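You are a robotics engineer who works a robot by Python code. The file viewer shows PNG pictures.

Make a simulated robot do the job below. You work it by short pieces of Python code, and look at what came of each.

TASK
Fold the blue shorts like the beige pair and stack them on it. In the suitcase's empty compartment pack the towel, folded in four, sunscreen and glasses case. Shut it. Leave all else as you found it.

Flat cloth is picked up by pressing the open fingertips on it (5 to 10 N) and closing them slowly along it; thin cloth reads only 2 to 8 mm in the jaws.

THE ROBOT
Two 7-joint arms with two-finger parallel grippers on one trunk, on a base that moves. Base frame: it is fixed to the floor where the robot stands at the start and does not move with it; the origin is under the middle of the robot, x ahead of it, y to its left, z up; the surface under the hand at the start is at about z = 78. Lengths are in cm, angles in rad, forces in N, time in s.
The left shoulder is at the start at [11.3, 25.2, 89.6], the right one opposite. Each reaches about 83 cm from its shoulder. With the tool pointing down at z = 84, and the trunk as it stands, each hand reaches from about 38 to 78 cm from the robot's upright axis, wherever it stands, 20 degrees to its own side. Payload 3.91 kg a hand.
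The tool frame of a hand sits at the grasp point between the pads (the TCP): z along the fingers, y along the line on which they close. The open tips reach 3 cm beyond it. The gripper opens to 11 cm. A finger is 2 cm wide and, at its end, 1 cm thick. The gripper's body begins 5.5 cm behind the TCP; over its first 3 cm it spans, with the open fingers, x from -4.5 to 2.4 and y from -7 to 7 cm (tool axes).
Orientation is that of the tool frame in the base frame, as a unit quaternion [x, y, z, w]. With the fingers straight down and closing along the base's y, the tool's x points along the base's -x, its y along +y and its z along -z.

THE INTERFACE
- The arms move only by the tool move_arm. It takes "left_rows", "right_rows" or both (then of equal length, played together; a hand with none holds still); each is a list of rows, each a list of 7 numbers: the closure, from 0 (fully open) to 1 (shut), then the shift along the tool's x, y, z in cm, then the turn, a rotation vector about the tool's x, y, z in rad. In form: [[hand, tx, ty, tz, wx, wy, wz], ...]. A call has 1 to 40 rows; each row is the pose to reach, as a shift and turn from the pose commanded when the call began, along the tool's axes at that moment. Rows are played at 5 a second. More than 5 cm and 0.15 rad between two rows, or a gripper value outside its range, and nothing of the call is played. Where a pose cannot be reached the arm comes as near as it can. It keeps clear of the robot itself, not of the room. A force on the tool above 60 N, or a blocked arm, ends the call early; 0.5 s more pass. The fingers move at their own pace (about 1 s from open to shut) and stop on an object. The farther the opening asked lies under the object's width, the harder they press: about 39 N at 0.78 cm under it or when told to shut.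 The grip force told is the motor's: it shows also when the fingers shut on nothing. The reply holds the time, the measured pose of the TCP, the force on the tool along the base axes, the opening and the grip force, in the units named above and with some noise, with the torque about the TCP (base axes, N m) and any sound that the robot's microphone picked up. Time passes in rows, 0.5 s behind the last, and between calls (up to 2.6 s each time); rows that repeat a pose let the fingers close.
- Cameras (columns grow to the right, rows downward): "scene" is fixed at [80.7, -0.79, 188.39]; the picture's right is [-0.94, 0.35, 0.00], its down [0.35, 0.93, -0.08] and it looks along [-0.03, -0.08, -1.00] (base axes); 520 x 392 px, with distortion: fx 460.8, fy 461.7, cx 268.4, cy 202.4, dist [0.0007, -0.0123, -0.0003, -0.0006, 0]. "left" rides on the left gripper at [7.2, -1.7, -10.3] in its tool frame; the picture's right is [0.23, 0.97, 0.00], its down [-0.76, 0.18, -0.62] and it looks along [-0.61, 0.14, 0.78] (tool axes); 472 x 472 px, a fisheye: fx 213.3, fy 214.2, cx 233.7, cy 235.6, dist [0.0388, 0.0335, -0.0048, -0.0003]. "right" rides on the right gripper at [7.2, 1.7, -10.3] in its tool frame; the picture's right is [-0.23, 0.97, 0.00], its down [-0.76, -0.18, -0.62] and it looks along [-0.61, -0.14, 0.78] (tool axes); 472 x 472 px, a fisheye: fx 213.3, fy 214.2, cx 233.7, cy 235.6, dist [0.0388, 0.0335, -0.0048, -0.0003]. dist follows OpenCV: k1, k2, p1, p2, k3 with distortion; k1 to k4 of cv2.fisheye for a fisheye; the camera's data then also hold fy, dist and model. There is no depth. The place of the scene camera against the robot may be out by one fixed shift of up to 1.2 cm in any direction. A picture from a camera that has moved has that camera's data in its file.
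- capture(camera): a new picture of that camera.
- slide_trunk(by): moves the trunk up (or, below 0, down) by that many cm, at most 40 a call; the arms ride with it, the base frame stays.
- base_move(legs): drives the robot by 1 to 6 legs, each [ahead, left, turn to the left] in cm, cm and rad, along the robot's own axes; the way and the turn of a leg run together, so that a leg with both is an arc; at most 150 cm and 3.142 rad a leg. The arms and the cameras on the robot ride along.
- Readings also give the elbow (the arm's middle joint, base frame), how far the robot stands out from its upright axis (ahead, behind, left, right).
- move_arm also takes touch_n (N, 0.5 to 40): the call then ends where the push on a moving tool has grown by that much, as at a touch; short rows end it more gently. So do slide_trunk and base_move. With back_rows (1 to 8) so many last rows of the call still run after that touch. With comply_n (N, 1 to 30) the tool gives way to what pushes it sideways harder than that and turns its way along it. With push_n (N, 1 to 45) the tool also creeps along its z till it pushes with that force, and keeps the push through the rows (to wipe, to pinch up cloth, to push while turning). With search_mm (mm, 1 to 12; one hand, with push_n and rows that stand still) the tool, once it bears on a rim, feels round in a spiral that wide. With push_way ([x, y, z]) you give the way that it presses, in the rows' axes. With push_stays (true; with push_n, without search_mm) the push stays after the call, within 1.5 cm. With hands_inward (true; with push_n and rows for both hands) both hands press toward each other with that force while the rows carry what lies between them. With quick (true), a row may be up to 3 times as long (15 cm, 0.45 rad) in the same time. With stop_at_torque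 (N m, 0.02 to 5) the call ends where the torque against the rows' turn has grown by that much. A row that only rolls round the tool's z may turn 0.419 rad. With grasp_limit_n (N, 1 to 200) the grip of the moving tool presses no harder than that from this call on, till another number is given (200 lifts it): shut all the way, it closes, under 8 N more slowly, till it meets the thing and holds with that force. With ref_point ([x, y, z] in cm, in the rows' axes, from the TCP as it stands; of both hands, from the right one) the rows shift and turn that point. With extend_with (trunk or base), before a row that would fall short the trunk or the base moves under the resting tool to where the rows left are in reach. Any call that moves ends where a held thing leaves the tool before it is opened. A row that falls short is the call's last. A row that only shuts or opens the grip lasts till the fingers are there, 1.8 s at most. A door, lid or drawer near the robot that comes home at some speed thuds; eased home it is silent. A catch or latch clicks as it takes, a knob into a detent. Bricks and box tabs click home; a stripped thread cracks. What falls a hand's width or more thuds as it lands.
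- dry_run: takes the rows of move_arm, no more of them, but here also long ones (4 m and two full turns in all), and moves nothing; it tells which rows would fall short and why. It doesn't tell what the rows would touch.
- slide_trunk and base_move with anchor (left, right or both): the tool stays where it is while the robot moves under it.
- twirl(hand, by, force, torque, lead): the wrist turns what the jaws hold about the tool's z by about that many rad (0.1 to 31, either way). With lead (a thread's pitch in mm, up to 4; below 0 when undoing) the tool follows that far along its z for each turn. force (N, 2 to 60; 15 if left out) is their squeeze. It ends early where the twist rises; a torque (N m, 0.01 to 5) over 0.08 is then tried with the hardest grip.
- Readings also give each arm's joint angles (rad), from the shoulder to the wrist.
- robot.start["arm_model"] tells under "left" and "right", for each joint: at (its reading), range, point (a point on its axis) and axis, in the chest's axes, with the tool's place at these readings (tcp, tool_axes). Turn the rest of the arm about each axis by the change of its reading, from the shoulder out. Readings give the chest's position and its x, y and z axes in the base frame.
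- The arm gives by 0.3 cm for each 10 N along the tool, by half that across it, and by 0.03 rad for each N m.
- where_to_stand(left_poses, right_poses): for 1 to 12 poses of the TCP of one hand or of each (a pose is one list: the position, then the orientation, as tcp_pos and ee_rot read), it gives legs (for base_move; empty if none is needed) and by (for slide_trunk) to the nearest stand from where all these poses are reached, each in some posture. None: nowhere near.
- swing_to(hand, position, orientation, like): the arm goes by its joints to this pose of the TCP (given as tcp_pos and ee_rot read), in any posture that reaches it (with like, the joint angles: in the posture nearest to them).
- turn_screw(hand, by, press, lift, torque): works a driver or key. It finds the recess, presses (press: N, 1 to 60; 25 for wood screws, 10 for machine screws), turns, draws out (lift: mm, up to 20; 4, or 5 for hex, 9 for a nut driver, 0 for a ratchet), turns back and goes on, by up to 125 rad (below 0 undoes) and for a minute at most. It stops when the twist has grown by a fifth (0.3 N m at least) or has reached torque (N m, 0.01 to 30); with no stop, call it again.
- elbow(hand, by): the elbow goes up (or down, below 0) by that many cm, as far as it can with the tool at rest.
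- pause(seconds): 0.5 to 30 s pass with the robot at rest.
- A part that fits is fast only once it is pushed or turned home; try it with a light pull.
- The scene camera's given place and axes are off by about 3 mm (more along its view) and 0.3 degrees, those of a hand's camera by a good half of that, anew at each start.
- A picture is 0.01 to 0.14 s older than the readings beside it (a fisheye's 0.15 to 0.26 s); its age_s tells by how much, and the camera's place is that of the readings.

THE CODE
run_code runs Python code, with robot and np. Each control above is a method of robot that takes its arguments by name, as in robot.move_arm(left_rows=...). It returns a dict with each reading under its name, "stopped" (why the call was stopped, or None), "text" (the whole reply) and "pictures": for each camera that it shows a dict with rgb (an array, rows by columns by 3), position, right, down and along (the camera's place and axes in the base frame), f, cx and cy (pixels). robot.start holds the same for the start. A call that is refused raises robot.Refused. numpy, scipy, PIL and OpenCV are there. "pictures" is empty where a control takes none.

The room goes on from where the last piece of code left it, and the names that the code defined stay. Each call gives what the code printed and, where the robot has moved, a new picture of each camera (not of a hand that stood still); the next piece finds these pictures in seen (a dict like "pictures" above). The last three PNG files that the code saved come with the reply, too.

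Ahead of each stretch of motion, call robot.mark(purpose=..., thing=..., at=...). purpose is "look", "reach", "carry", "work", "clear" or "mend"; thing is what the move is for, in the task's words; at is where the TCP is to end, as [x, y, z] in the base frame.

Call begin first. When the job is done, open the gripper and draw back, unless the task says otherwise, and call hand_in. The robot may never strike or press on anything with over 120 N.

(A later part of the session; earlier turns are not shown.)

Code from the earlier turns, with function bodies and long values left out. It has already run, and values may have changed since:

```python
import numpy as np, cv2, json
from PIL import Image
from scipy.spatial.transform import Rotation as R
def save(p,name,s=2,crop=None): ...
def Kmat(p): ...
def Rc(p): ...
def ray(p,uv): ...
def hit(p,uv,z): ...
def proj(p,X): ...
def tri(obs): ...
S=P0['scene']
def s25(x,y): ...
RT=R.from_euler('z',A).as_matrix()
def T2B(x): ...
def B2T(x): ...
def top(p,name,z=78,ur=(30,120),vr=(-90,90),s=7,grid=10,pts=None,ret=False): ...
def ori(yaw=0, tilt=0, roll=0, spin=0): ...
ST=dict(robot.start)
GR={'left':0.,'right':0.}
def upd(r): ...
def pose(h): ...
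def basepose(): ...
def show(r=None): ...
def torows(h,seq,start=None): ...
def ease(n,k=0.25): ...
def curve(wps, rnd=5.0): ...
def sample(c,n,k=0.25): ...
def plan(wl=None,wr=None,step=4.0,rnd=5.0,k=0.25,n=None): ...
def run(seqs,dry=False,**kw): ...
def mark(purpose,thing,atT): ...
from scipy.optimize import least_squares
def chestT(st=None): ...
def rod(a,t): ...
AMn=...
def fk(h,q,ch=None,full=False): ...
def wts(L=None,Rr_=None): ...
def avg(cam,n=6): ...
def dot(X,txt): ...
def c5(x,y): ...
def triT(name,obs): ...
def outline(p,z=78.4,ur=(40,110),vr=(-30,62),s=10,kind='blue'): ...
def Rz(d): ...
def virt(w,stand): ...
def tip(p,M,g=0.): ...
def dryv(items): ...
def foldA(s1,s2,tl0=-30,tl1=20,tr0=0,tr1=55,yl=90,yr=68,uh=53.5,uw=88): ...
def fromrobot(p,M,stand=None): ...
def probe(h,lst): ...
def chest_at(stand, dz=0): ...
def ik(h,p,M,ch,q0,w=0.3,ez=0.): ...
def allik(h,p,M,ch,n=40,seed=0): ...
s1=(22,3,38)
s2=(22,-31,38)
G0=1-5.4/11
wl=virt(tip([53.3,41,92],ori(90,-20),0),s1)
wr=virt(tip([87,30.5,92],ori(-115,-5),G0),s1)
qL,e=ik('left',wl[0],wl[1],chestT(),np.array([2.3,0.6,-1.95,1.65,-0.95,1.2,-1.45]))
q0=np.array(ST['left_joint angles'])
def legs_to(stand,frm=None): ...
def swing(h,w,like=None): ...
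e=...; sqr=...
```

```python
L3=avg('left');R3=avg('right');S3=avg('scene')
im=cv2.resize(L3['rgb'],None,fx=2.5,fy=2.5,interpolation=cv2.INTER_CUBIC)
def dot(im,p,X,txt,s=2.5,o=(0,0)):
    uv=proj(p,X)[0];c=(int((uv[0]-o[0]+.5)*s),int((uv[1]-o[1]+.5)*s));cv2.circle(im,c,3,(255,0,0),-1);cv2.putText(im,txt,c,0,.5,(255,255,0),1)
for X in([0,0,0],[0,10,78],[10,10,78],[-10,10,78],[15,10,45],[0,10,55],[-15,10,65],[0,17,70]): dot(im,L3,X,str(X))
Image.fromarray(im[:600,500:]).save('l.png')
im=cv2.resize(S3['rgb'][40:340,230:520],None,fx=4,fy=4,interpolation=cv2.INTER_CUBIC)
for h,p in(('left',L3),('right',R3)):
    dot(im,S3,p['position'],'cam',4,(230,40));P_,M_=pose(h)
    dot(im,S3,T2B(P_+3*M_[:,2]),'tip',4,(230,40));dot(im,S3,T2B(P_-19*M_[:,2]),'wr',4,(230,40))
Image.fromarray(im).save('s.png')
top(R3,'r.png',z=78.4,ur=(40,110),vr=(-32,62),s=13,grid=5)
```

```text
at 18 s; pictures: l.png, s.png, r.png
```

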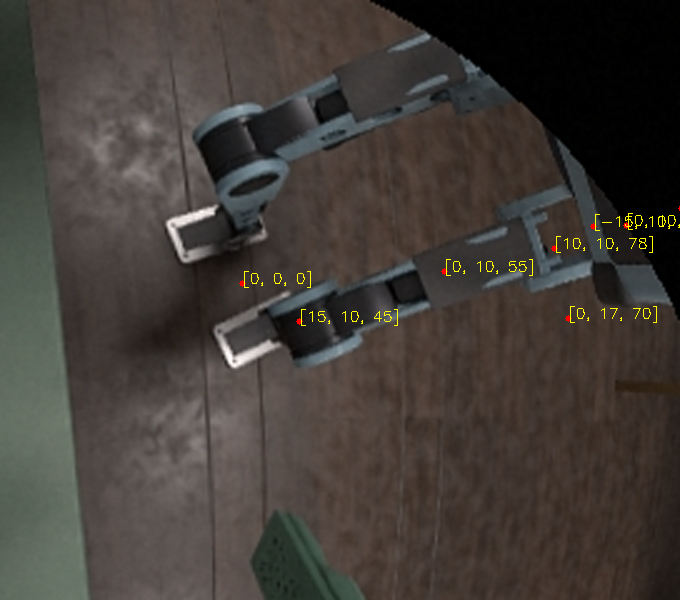

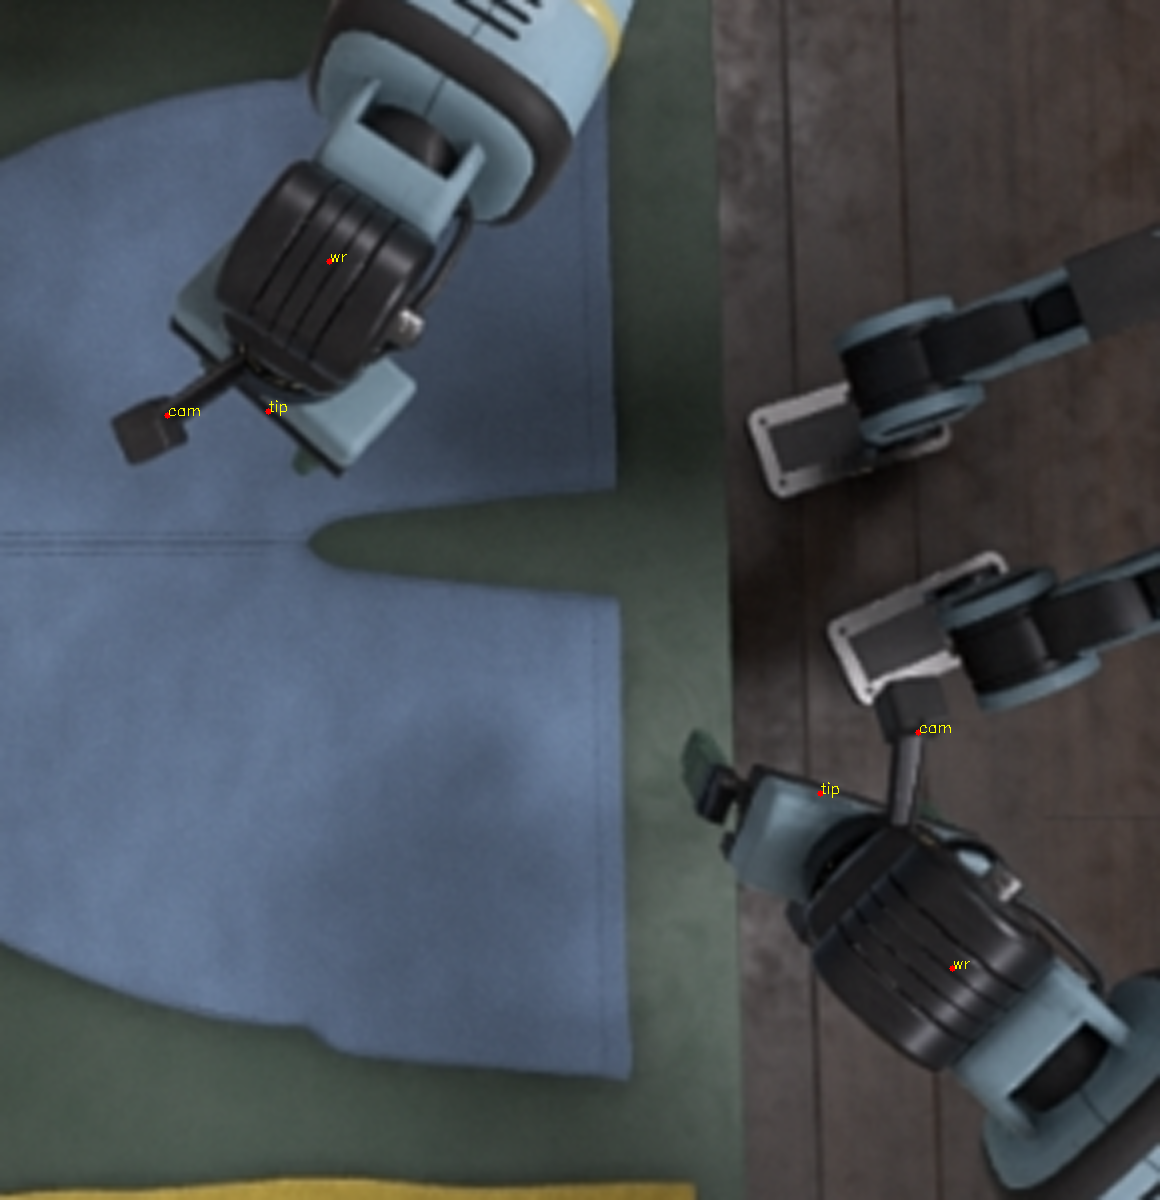

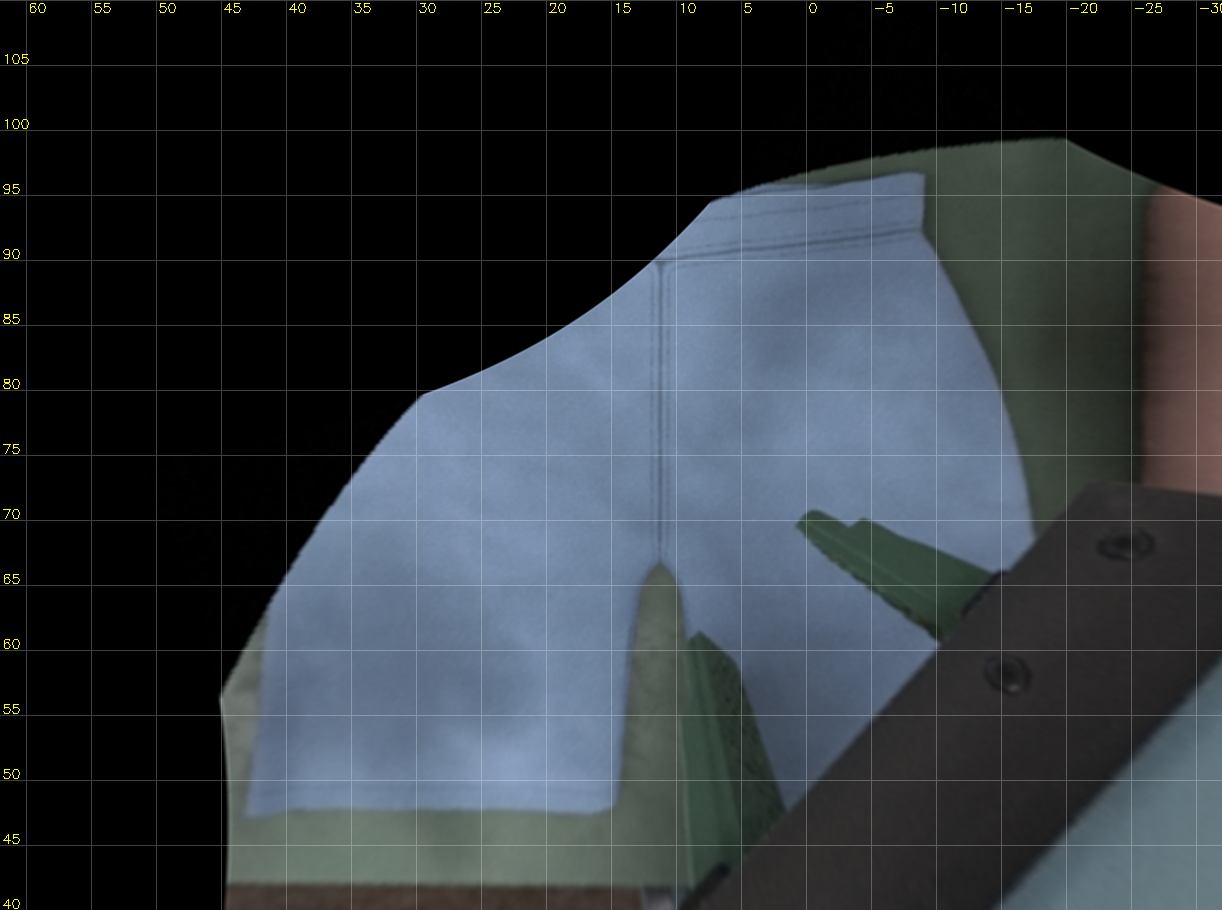

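```python
def foldB(s1,s2,tl0=-30,tl1=15,tr0=0,tr1=-35):
    it=[];d=(s1[1]-s2[1])/2;c=11.3
    it.append((s1,tip([53.2,40.3,92],ori(90,tl0*.7)),tip([87,30.5,92],ori(-115,-5))))
    it.append((s1,tip([53.2,40.3,84],ori(90,tl0)),tip([88,31.6,84],ori(-115,tr0))))
    it.append((s1,tip([53.2,40.3,78],ori(90,tl0)),tip([88,31.6,78],ori(-115,tr0))))
    it.append((s1,tip([55.6,40.3,78],ori(90,tl0)),tip([85.8,32.6,78],ori(-115,tr0))))
    it.append((s1,tip([55.6,37,88],ori(90,tl0*.6)),tip([85.8,31,84],ori(-110,tr0-8))))
    it.append((s1,tip([55.6,c+d,99],ori(90,-5)),tip([85.8,c+d,90],ori(-100,-18))))
    it.append((s2,tip([55.6,-13,91],ori(90,tl1*.6)),tip([85.8,-8,86],ori(-90,tr1+8))))
    it.append((s2,tip([55.6,-18,81],ori(90,tl1)),tip([85.8,-10,81],ori(-80,tr1))))
    return dryv(it)
for a,b,k in [((22,3,38),(22,-31,38),{}),((22,1,38),(22,-31,38),{}),((22,1,38),(22,-33,38),dict(tl1=25)),((23,0,42),(23,-33,42),dict(tl1=20)),((22,4,33),(22,-30,33),dict(tl1=25))]:
    print(a,b,k);foldB(a,b,**k)
```

```text
(22, 3, 38) (22, -31, 38) {}
every row is in reach
(22, 1, 38) (22, -31, 38) {}
every row is in reach
(22, 1, 38) (22, -33, 38) {'tl1': 25}
left hand would fall short: row 8 (row 8: the arm would meet the robot's body; short by 0.8 cm and 0.017 rad; the last pose is in reach with the trunk moved by 5.0 cm; with extend_with the robot looks for a place from which the rows are in reach)
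(23, 0, 42) (23, -33, 42) {'tl1': 20}
left hand would fall short: row 8 (row 8: the arm would meet the robot's body; short by 0.8 cm and 0.017 rad; another posture of the arm reaches the last pose; with extend_with the robot looks for a place from which the rows are in reach)
(22, 4, 33) (22, -30, 33) {'tl1': 25}
left hand would fall short: row 8 (row 8: the arm would meet the robot's body; short by 0.8 cm and 0.017 rad; another posture of the arm reaches the last pose; with extend_with the robot looks for a place from which the rows are in reach)
at 18 s; pictures: scene
```

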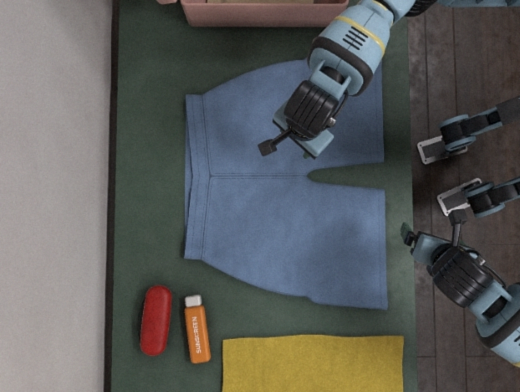

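```python
s1=(22,1,38)
def walk(stand,**kw):
    r=robot.base_move(legs=[legs_to(stand)],**kw);upd(r);return r
mark('reach','blue shorts',[53.3,40,95])
r=walk(s1);show(r)
```

```text
stopped: None clock 19.9
left T [52.96 39.83 94.78] z [ 0.   -0.34 -0.94] y [-1. -0. -0.] F [-0.25  0.97 -0.1 ] w 11.0 g 0.0 q [ 2.51  0.62 -1.82  1.73 -0.96  1.36 -1.22] elb [ 23.54  55.72 114.2 ]
right T [86.36 27.98 95.04] z [ 0.03  0.08 -1.  ] y [ 0.91 -0.42 -0.01] F [-0.02 -0.22  0.1 ] w 5.26 g 0.1 q [ 2.36  0.37 -1.68  0.98 -1.4   1.56  0.13] elb [ 73.97  -1.97 111.01]
base [21.63  0.97 38.06] chest [ 26.68   4.8  105.77] trunk [-30.9, 20.6] out [76.0, 31.0, 49.0, 41.0]
at 20 s; pictures: scene, right, left
```

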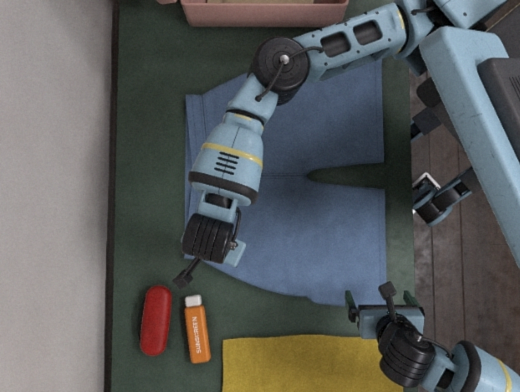

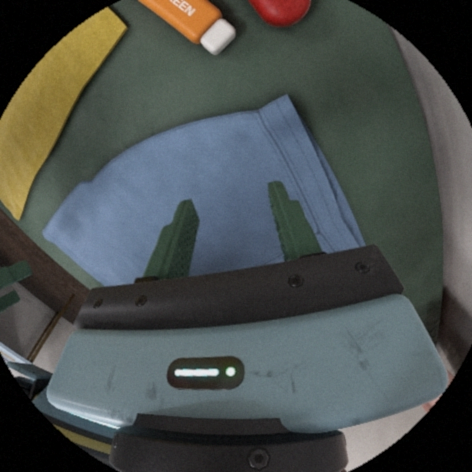

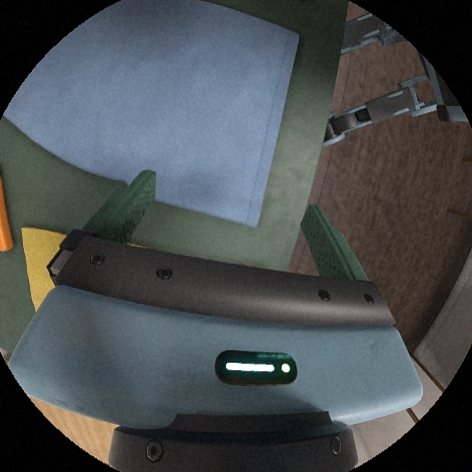

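```python
L4=avg('left');R4=avg('right')
top(L4,'l.png',z=78.4,ur=(42,72),vr=(25,55),s=25,grid=5,pts=[(50,41.1),(56.4,41.1)])
top(R4,'r.png',z=78.6,ur=(72,108),vr=(20,58),s=25,grid=5,pts=[(90.9,30.2),(85.1,33)])
save(R4,'r2.png',5,(130,60,330,220))
```

```text
at 20 s; pictures: l.png, r.png, r2.png
```

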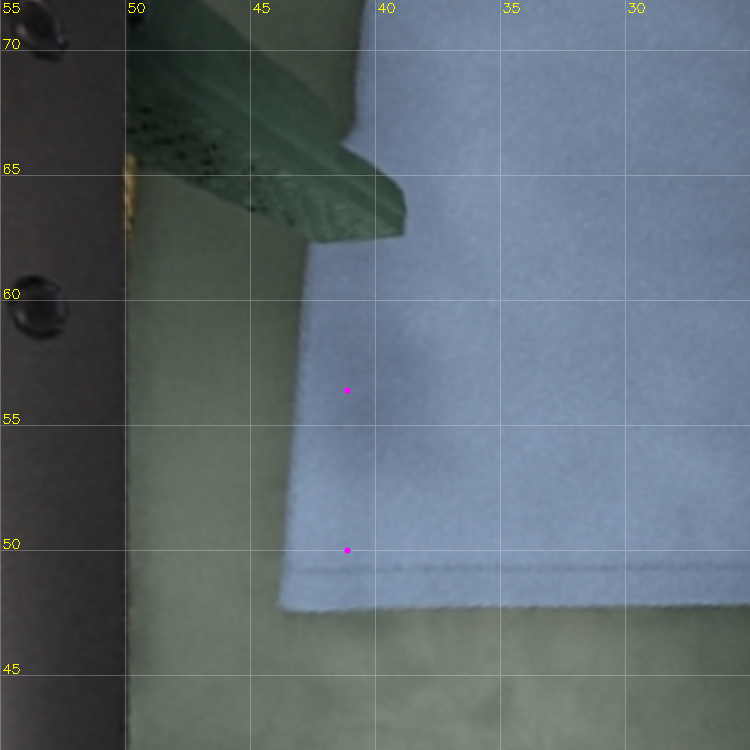

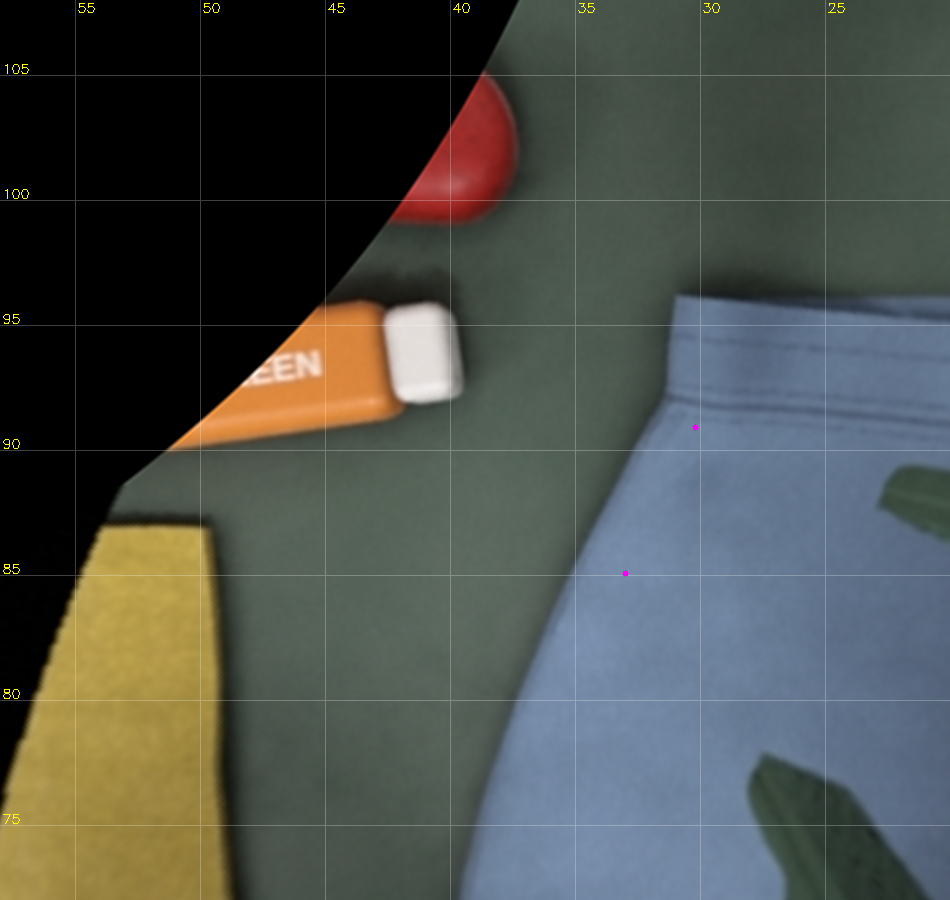

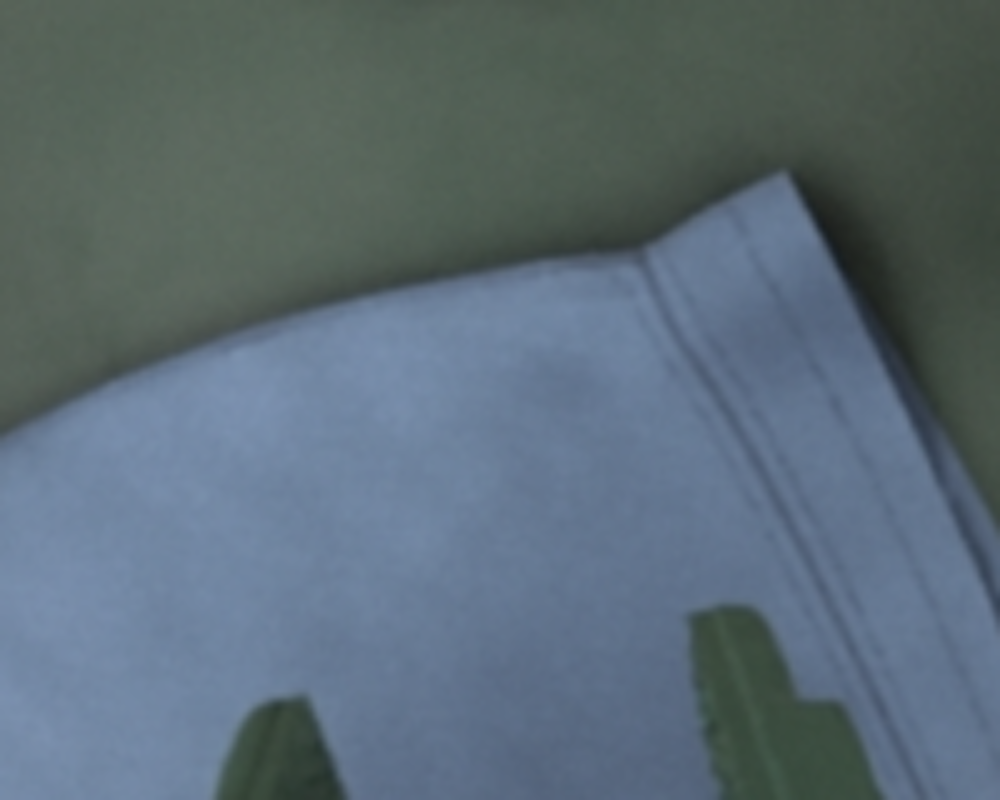

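```python
wl=tip([53.0,40.9,79.8],ori(90,-25),G0);wr=tip([88,31.5,79.8],ori(-117,0),G0)
sq=plan(wl=[tip([53.0,40.9,85],ori(90,-24),G0),wl],wr=[tip([87.8,31.2,85],ori(-117,-1),G0),wr],step=2.6,k=0.35)
r=run(sq,dry=True)
if 'every row' in r['text']:
    mark('reach','blue shorts',wl[0]);r=run(sq);show(r)
```

```text
every row is in reach
stopped: None clock 21.9
left T [52.98 42.16 82.54] z [ 0.   -0.43 -0.9 ] y [-1. -0. -0.] F [-0.54  1.18  0.  ] w 5.38 g 0.0 q [ 2.27  0.64 -1.89  1.66 -1.04  1.2  -1.38] elb [ 23.8   56.99 107.31]
right T [88.04 31.49 82.85] z [ 0.01  0.   -1.  ] y [ 0.89 -0.45  0.  ] F [-0.36 -0.45  0.1 ] w 5.26 g 0.1 q [ 2.14  0.09 -1.73  0.46 -1.44  1.48 -0.07] elb [ 69.75   6.62 103.9 ]
base [21.67  0.98 38.06] chest [ 26.68   4.76 105.88] trunk [-30.9, 20.6] out [81.0, 31.0, 50.0, 32.0]
  > left joints allow a turn about the tool's z of: [1.745, -4.712]
  > right joints allow a turn about the tool's z of: [2.967, -2.793]
at 22 s; pictures: scene, right, left
```

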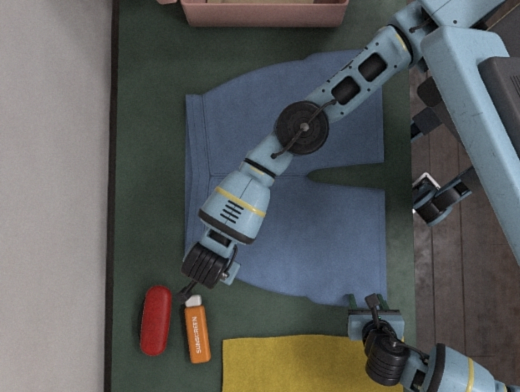

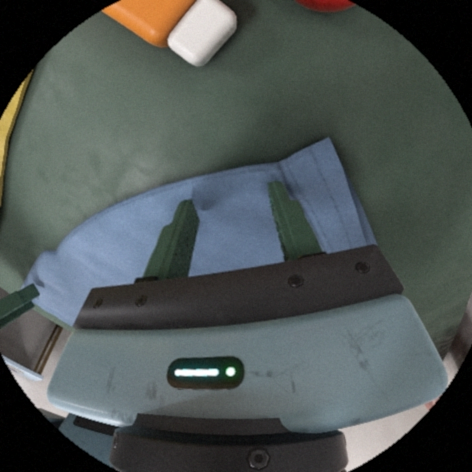

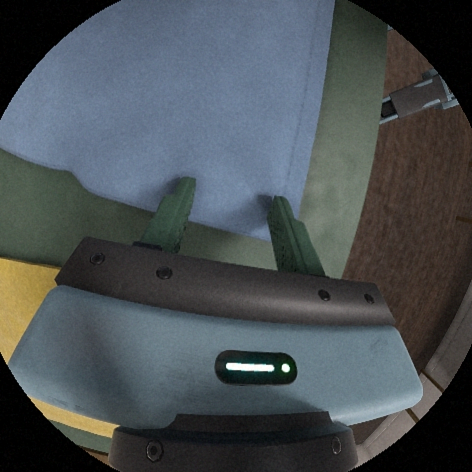

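```python
def pinchrows(g0,ty,wait=7,n=8):
    rows=[[g0,0,0,0,0,0,0]]*wait;w0=11*(1-g0)
    for i in range(1,n+1):
        w=w0+(1.5-w0)*i/n;rows.append([1-w/11,0,ty*(w0-w)/(w0-.6),0,0,0,0])
    rows+=[[1,0,ty,0,0,0,0]]*3
    return [[float(a) for a in r_] for r_ in rows]
mark('work','pinch the blue shorts',[55.4,41.5,81])
r=upd(robot.move_arm(left_rows=pinchrows(G0,-2.3),right_rows=pinchrows(G0,-2.3),push_n=7));GR['left']=GR['right']=1.;show(r)
```

```text
stopped: None clock 25.6
left T [55.27 41.5  81.58] z [-0.01 -0.43 -0.9 ] y [-1.  0.  0.] F [-2.35  0.3   8.2 ] w 0.54 g 6.9 q [ 2.23  0.57 -1.88  1.57 -1.04  1.21 -1.4 ] elb [ 26.15  56.07 106.41]
right T [86.06 32.5  81.29] z [ 0.01 -0.   -1.  ] y [ 0.89 -0.45  0.01] F [ 2.27 -1.82  6.8 ] w 0.65 g 6.5 q [ 2.12  0.09 -1.74  0.55 -1.45  1.46  0.02] elb [ 69.79   6.53 103.28]
base [21.67  0.98 38.06] chest [ 26.57   4.69 105.88] trunk [-30.9, 20.6] out [80.0, 32.0, 48.0, 32.0]
  > left joints allow a turn about the tool's z of: [1.571, -4.712]
  > right joints allow a turn about the tool's z of: [2.967, -2.967]
at 26 s; pictures: scene, right, left
```

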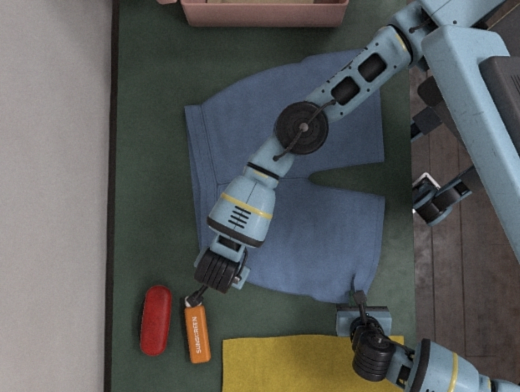

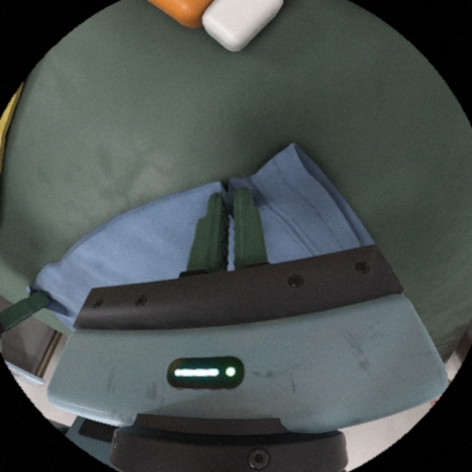

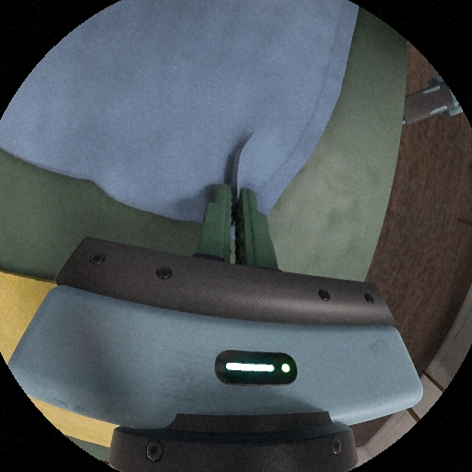

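```python
S5=avg('scene');top(S5,'s.png',z=78.4,ur=(40,110),vr=(-32,62),s=13,grid=5)
L5=avg('left');R5=avg('right')
save(L5,'l.png',5,(150,100,330,270));save(R5,'r.png',5,(150,120,380,290))
```

```text
at 26 s; pictures: s.png, l.png, r.png
```

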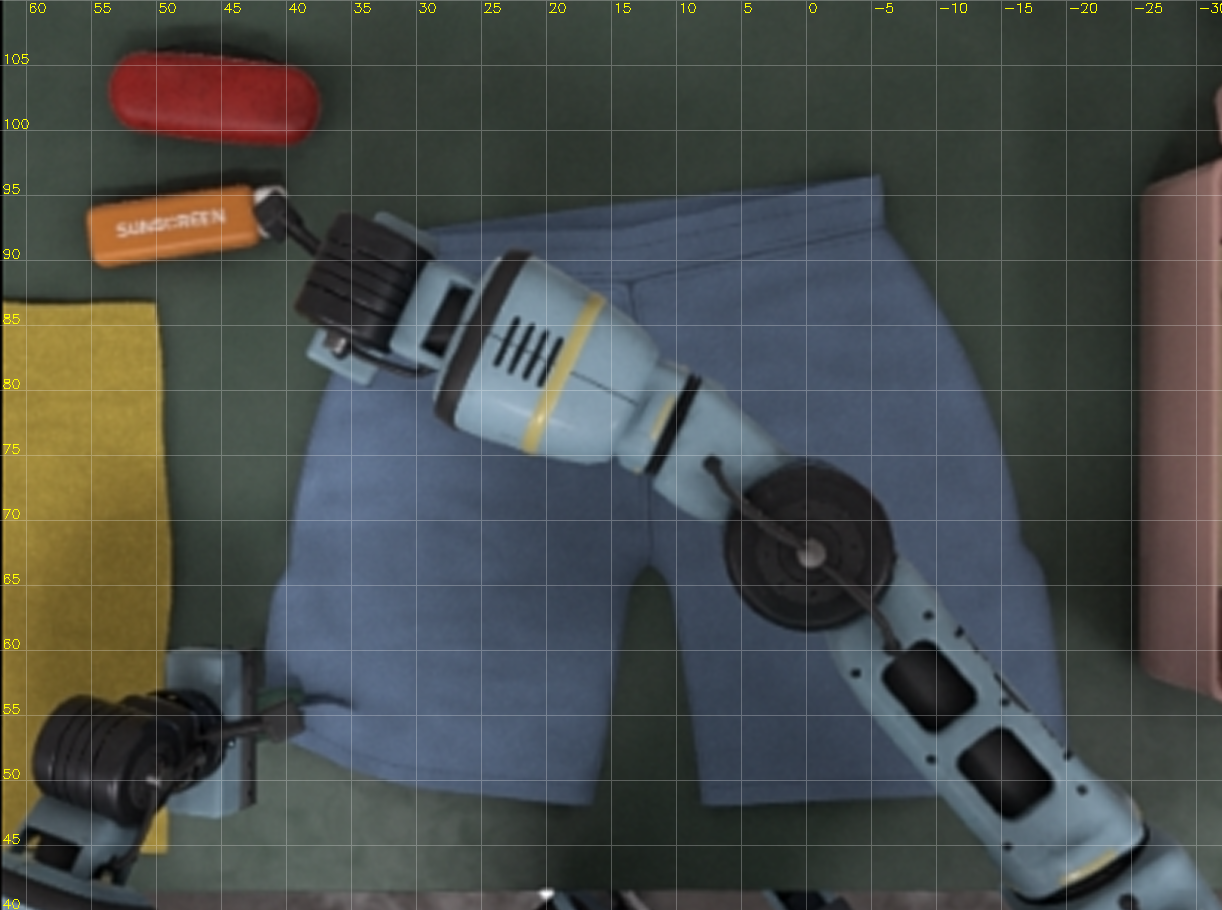

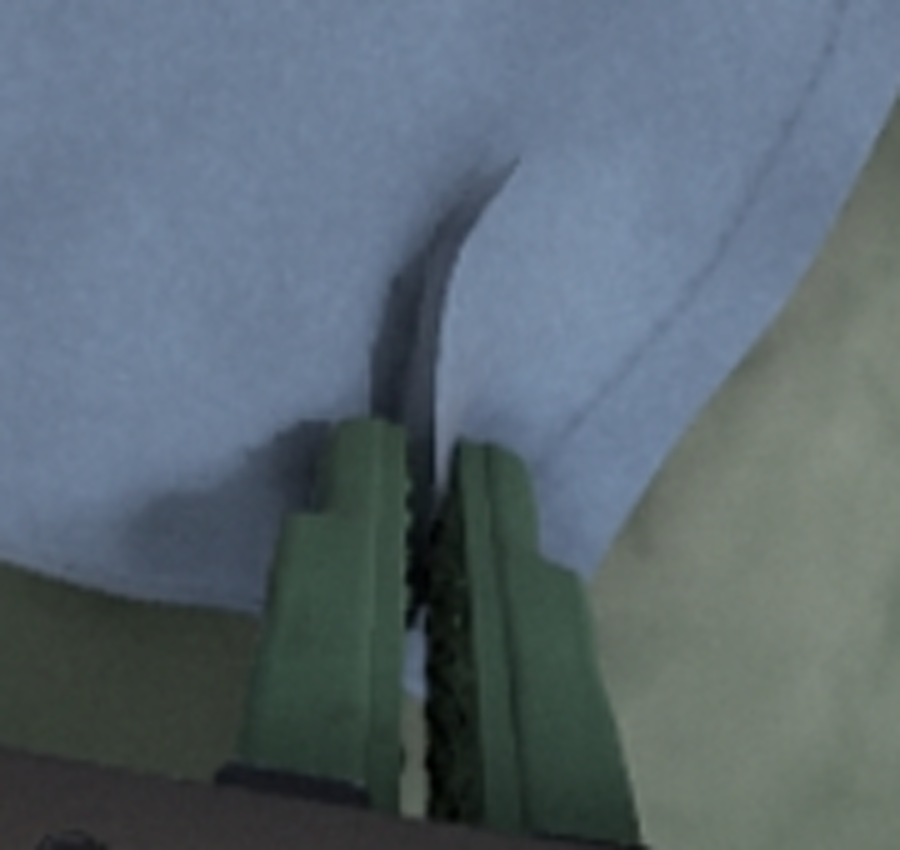

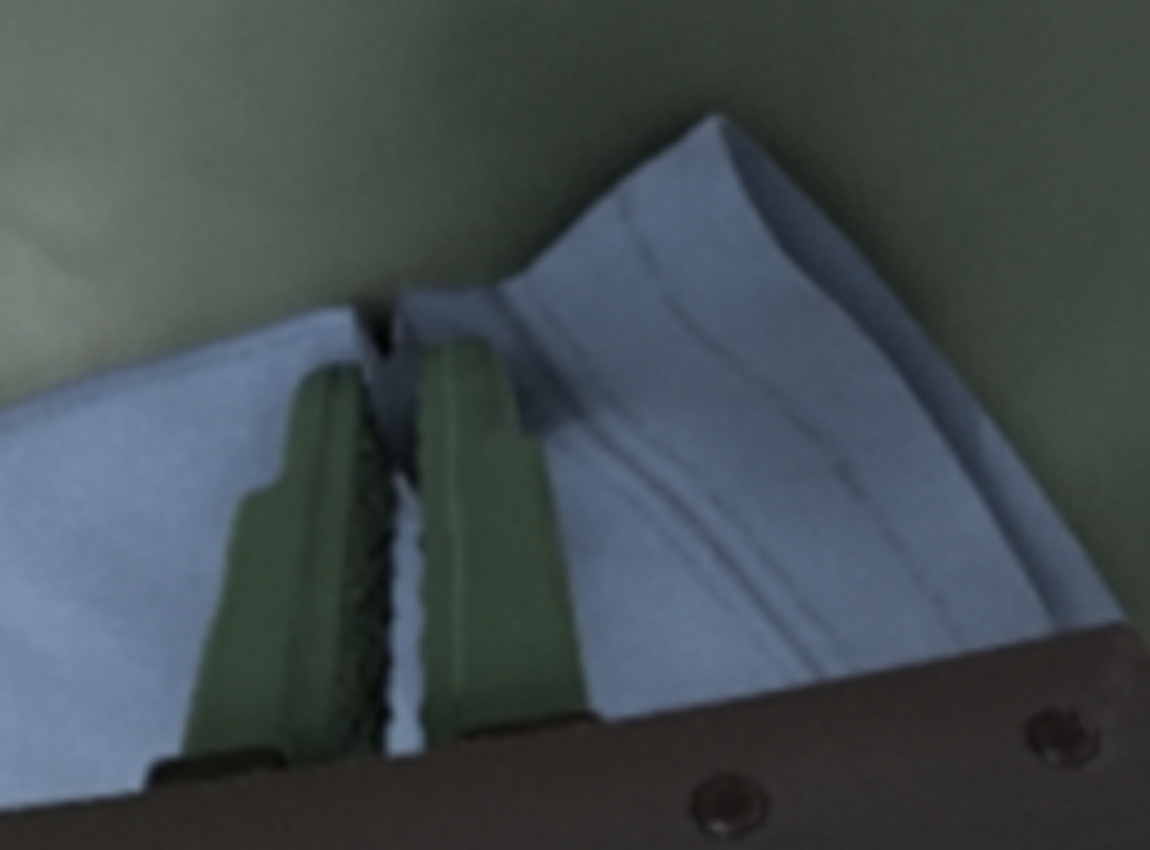

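```python
wl=[tip([55.6,39.0,85],ori(90,-22),1),tip([55.8,34.5,93],ori(90,-14),1),tip([55.8,28,98],ori(90,-5),1)]
wr=[tip([85.9,32.0,82],ori(-115,-4),1),tip([85.7,30.5,86],ori(-109,-10),1),tip([85.6,28.3,88.7],ori(-102,-16),1)]
sq=plan(wl=wl,wr=wr,step=2.6,k=0.3,rnd=4)
print(len(sq['left']));r=run(sq,dry=True)
if 'every row' in r['text']:
    mark('work','fold the blue shorts leg on leg',wl[-1][0]);r=run(sq);show(r)
```

```text
13
every row is in reach
stopped: None clock 28.9
left T [ 55.76  28.2  100.49] z [ 0.   -0.08 -1.  ] y [-1. -0. -0.] F [-0.23  0.34 -0.4 ] w 0.52 g 6.4 q [ 2.68  0.28 -1.75  1.74 -1.01  1.42 -0.84] elb [ 31.01  48.24 120.9 ]
right T [85.48 27.5  91.12] z [ 0.05  0.27 -0.96] y [ 0.98 -0.21 -0.01] F [-0.72 -0.37 -0.3 ] w 0.59 g 5.6 q [ 2.27  0.55 -1.63  1.28 -1.48  1.32  0.03] elb [ 76.08  -7.38 108.09]
base [21.67  0.98 38.06] chest [ 26.7    4.78 105.75] trunk [-30.9, 20.6] out [73.0, 31.0, 38.0, 47.0]
  > left joints allow a turn about the tool's z of: [2.269, -4.014]
  > right joints allow a turn about the tool's z of: [2.967, -2.967]
at 29 s; pictures: scene, right, left
```

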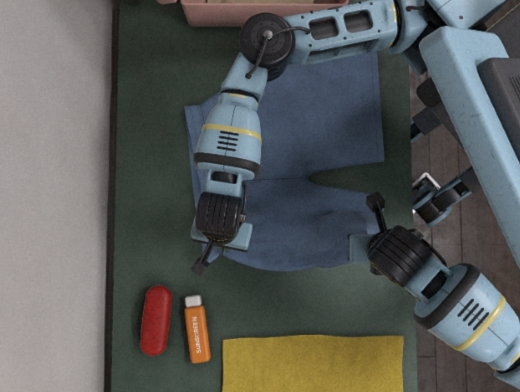

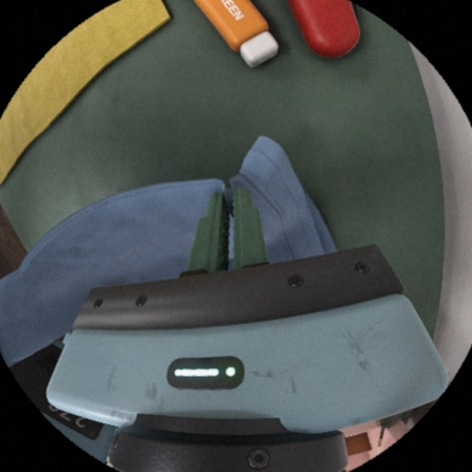

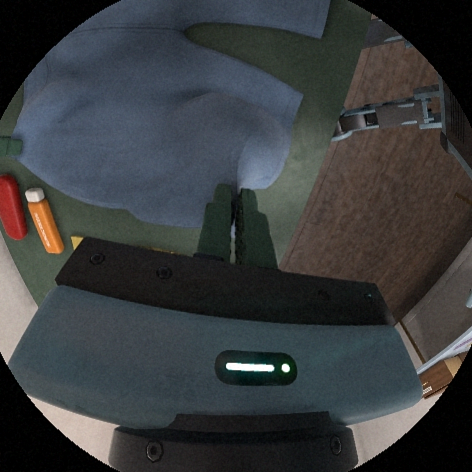

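```python
s2=(21.7,-31,38)
mark('work','fold the blue shorts leg on leg',[55.8,-3.8,100.5])
r=walk(s2);show(r)
S6=avg('scene');top(S6,'s.png',z=78.4,ur=(40,110),vr=(-32,62),s=13,grid=5)
```

```text
stopped: None clock 31.9
left T [ 55.65  -3.63 100.52] z [ 0.01 -0.08 -1.  ] y [-1.   -0.01 -0.  ] F [-0.11  0.6  -0.2 ] w 0.54 g 6.4 q [ 2.68  0.28 -1.75  1.74 -1.01  1.42 -0.85] elb [ 30.85  16.31 120.91]
right T [85.36 -4.18 91.13] z [ 0.05  0.27 -0.96] y [ 0.98 -0.21 -0.01] F [-0.35  0.08 -0.4 ] w 0.59 g 5.6 q [ 2.27  0.55 -1.63  1.28 -1.47  1.32  0.03] elb [ 76.11 -39.12 108.1 ]
base [ 21.26 -31.14  38.06] chest [ 26.63 -27.07 105.77] trunk [-30.8, 20.6] out [73.0, 31.0, 38.0, 47.0]
at 32 s; pictures: scene, right, left, s.png
```

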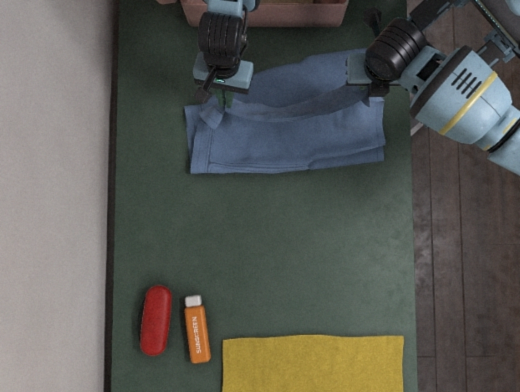

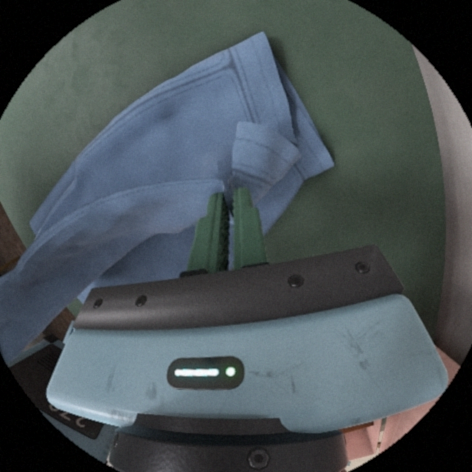

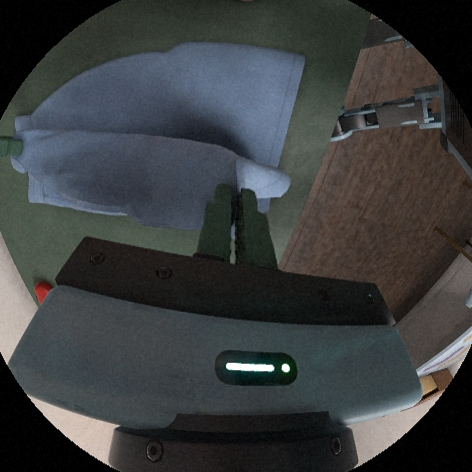

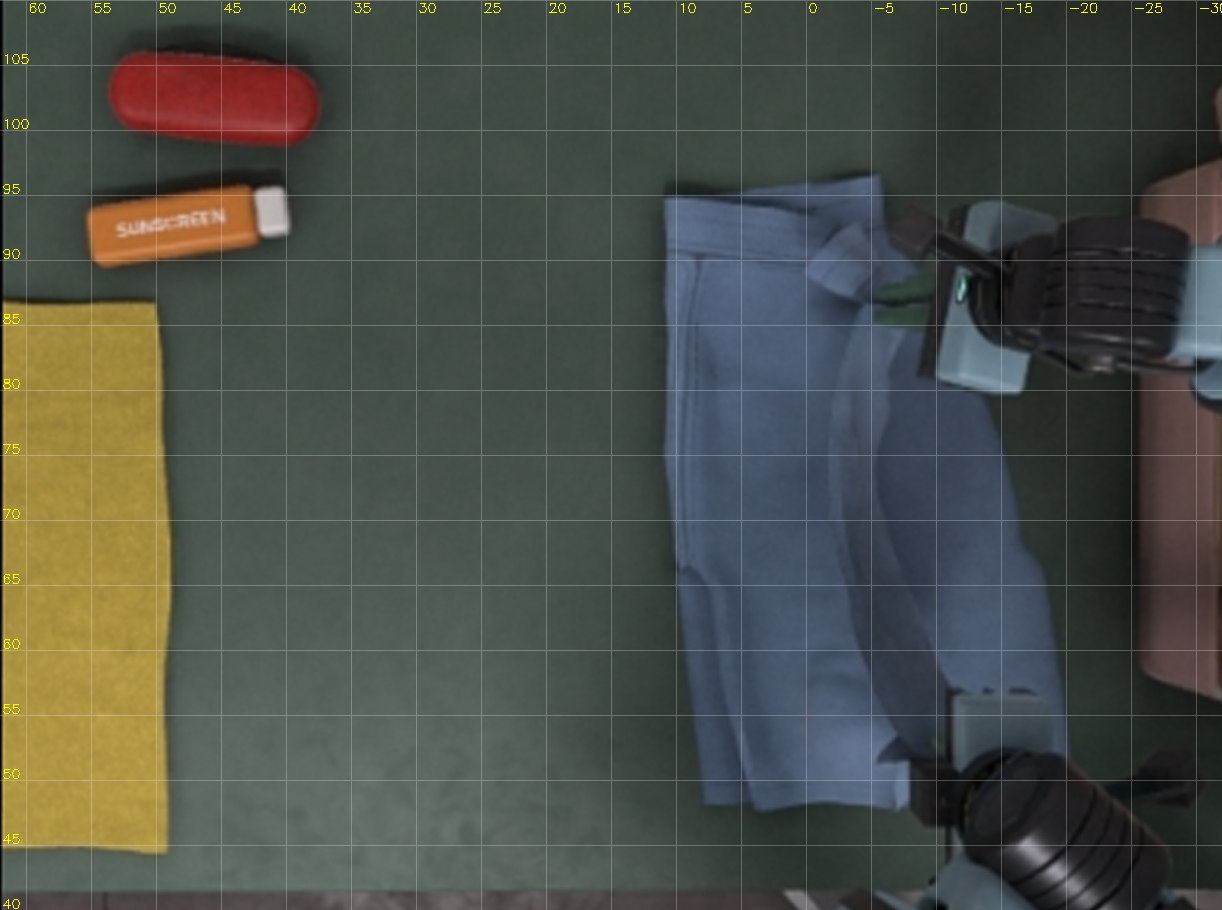

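```python
L6=avg('left');R6=avg('right')
def bright(p,g=1.5):
    q=dict(p);q['rgb']=np.clip(p['rgb'].astype(float)*g,0,255).astype(np.uint8);return q
save(bright(L6,1.8),'l.png',4,(0,20,330,280));save(bright(R6,1.3),'r.png',3.5,(0,20,350,330));save(bright(S6,1.5),'s.png',5,(170,30,400,190))
```

```text
at 32 s; pictures: l.png, r.png, s.png
```

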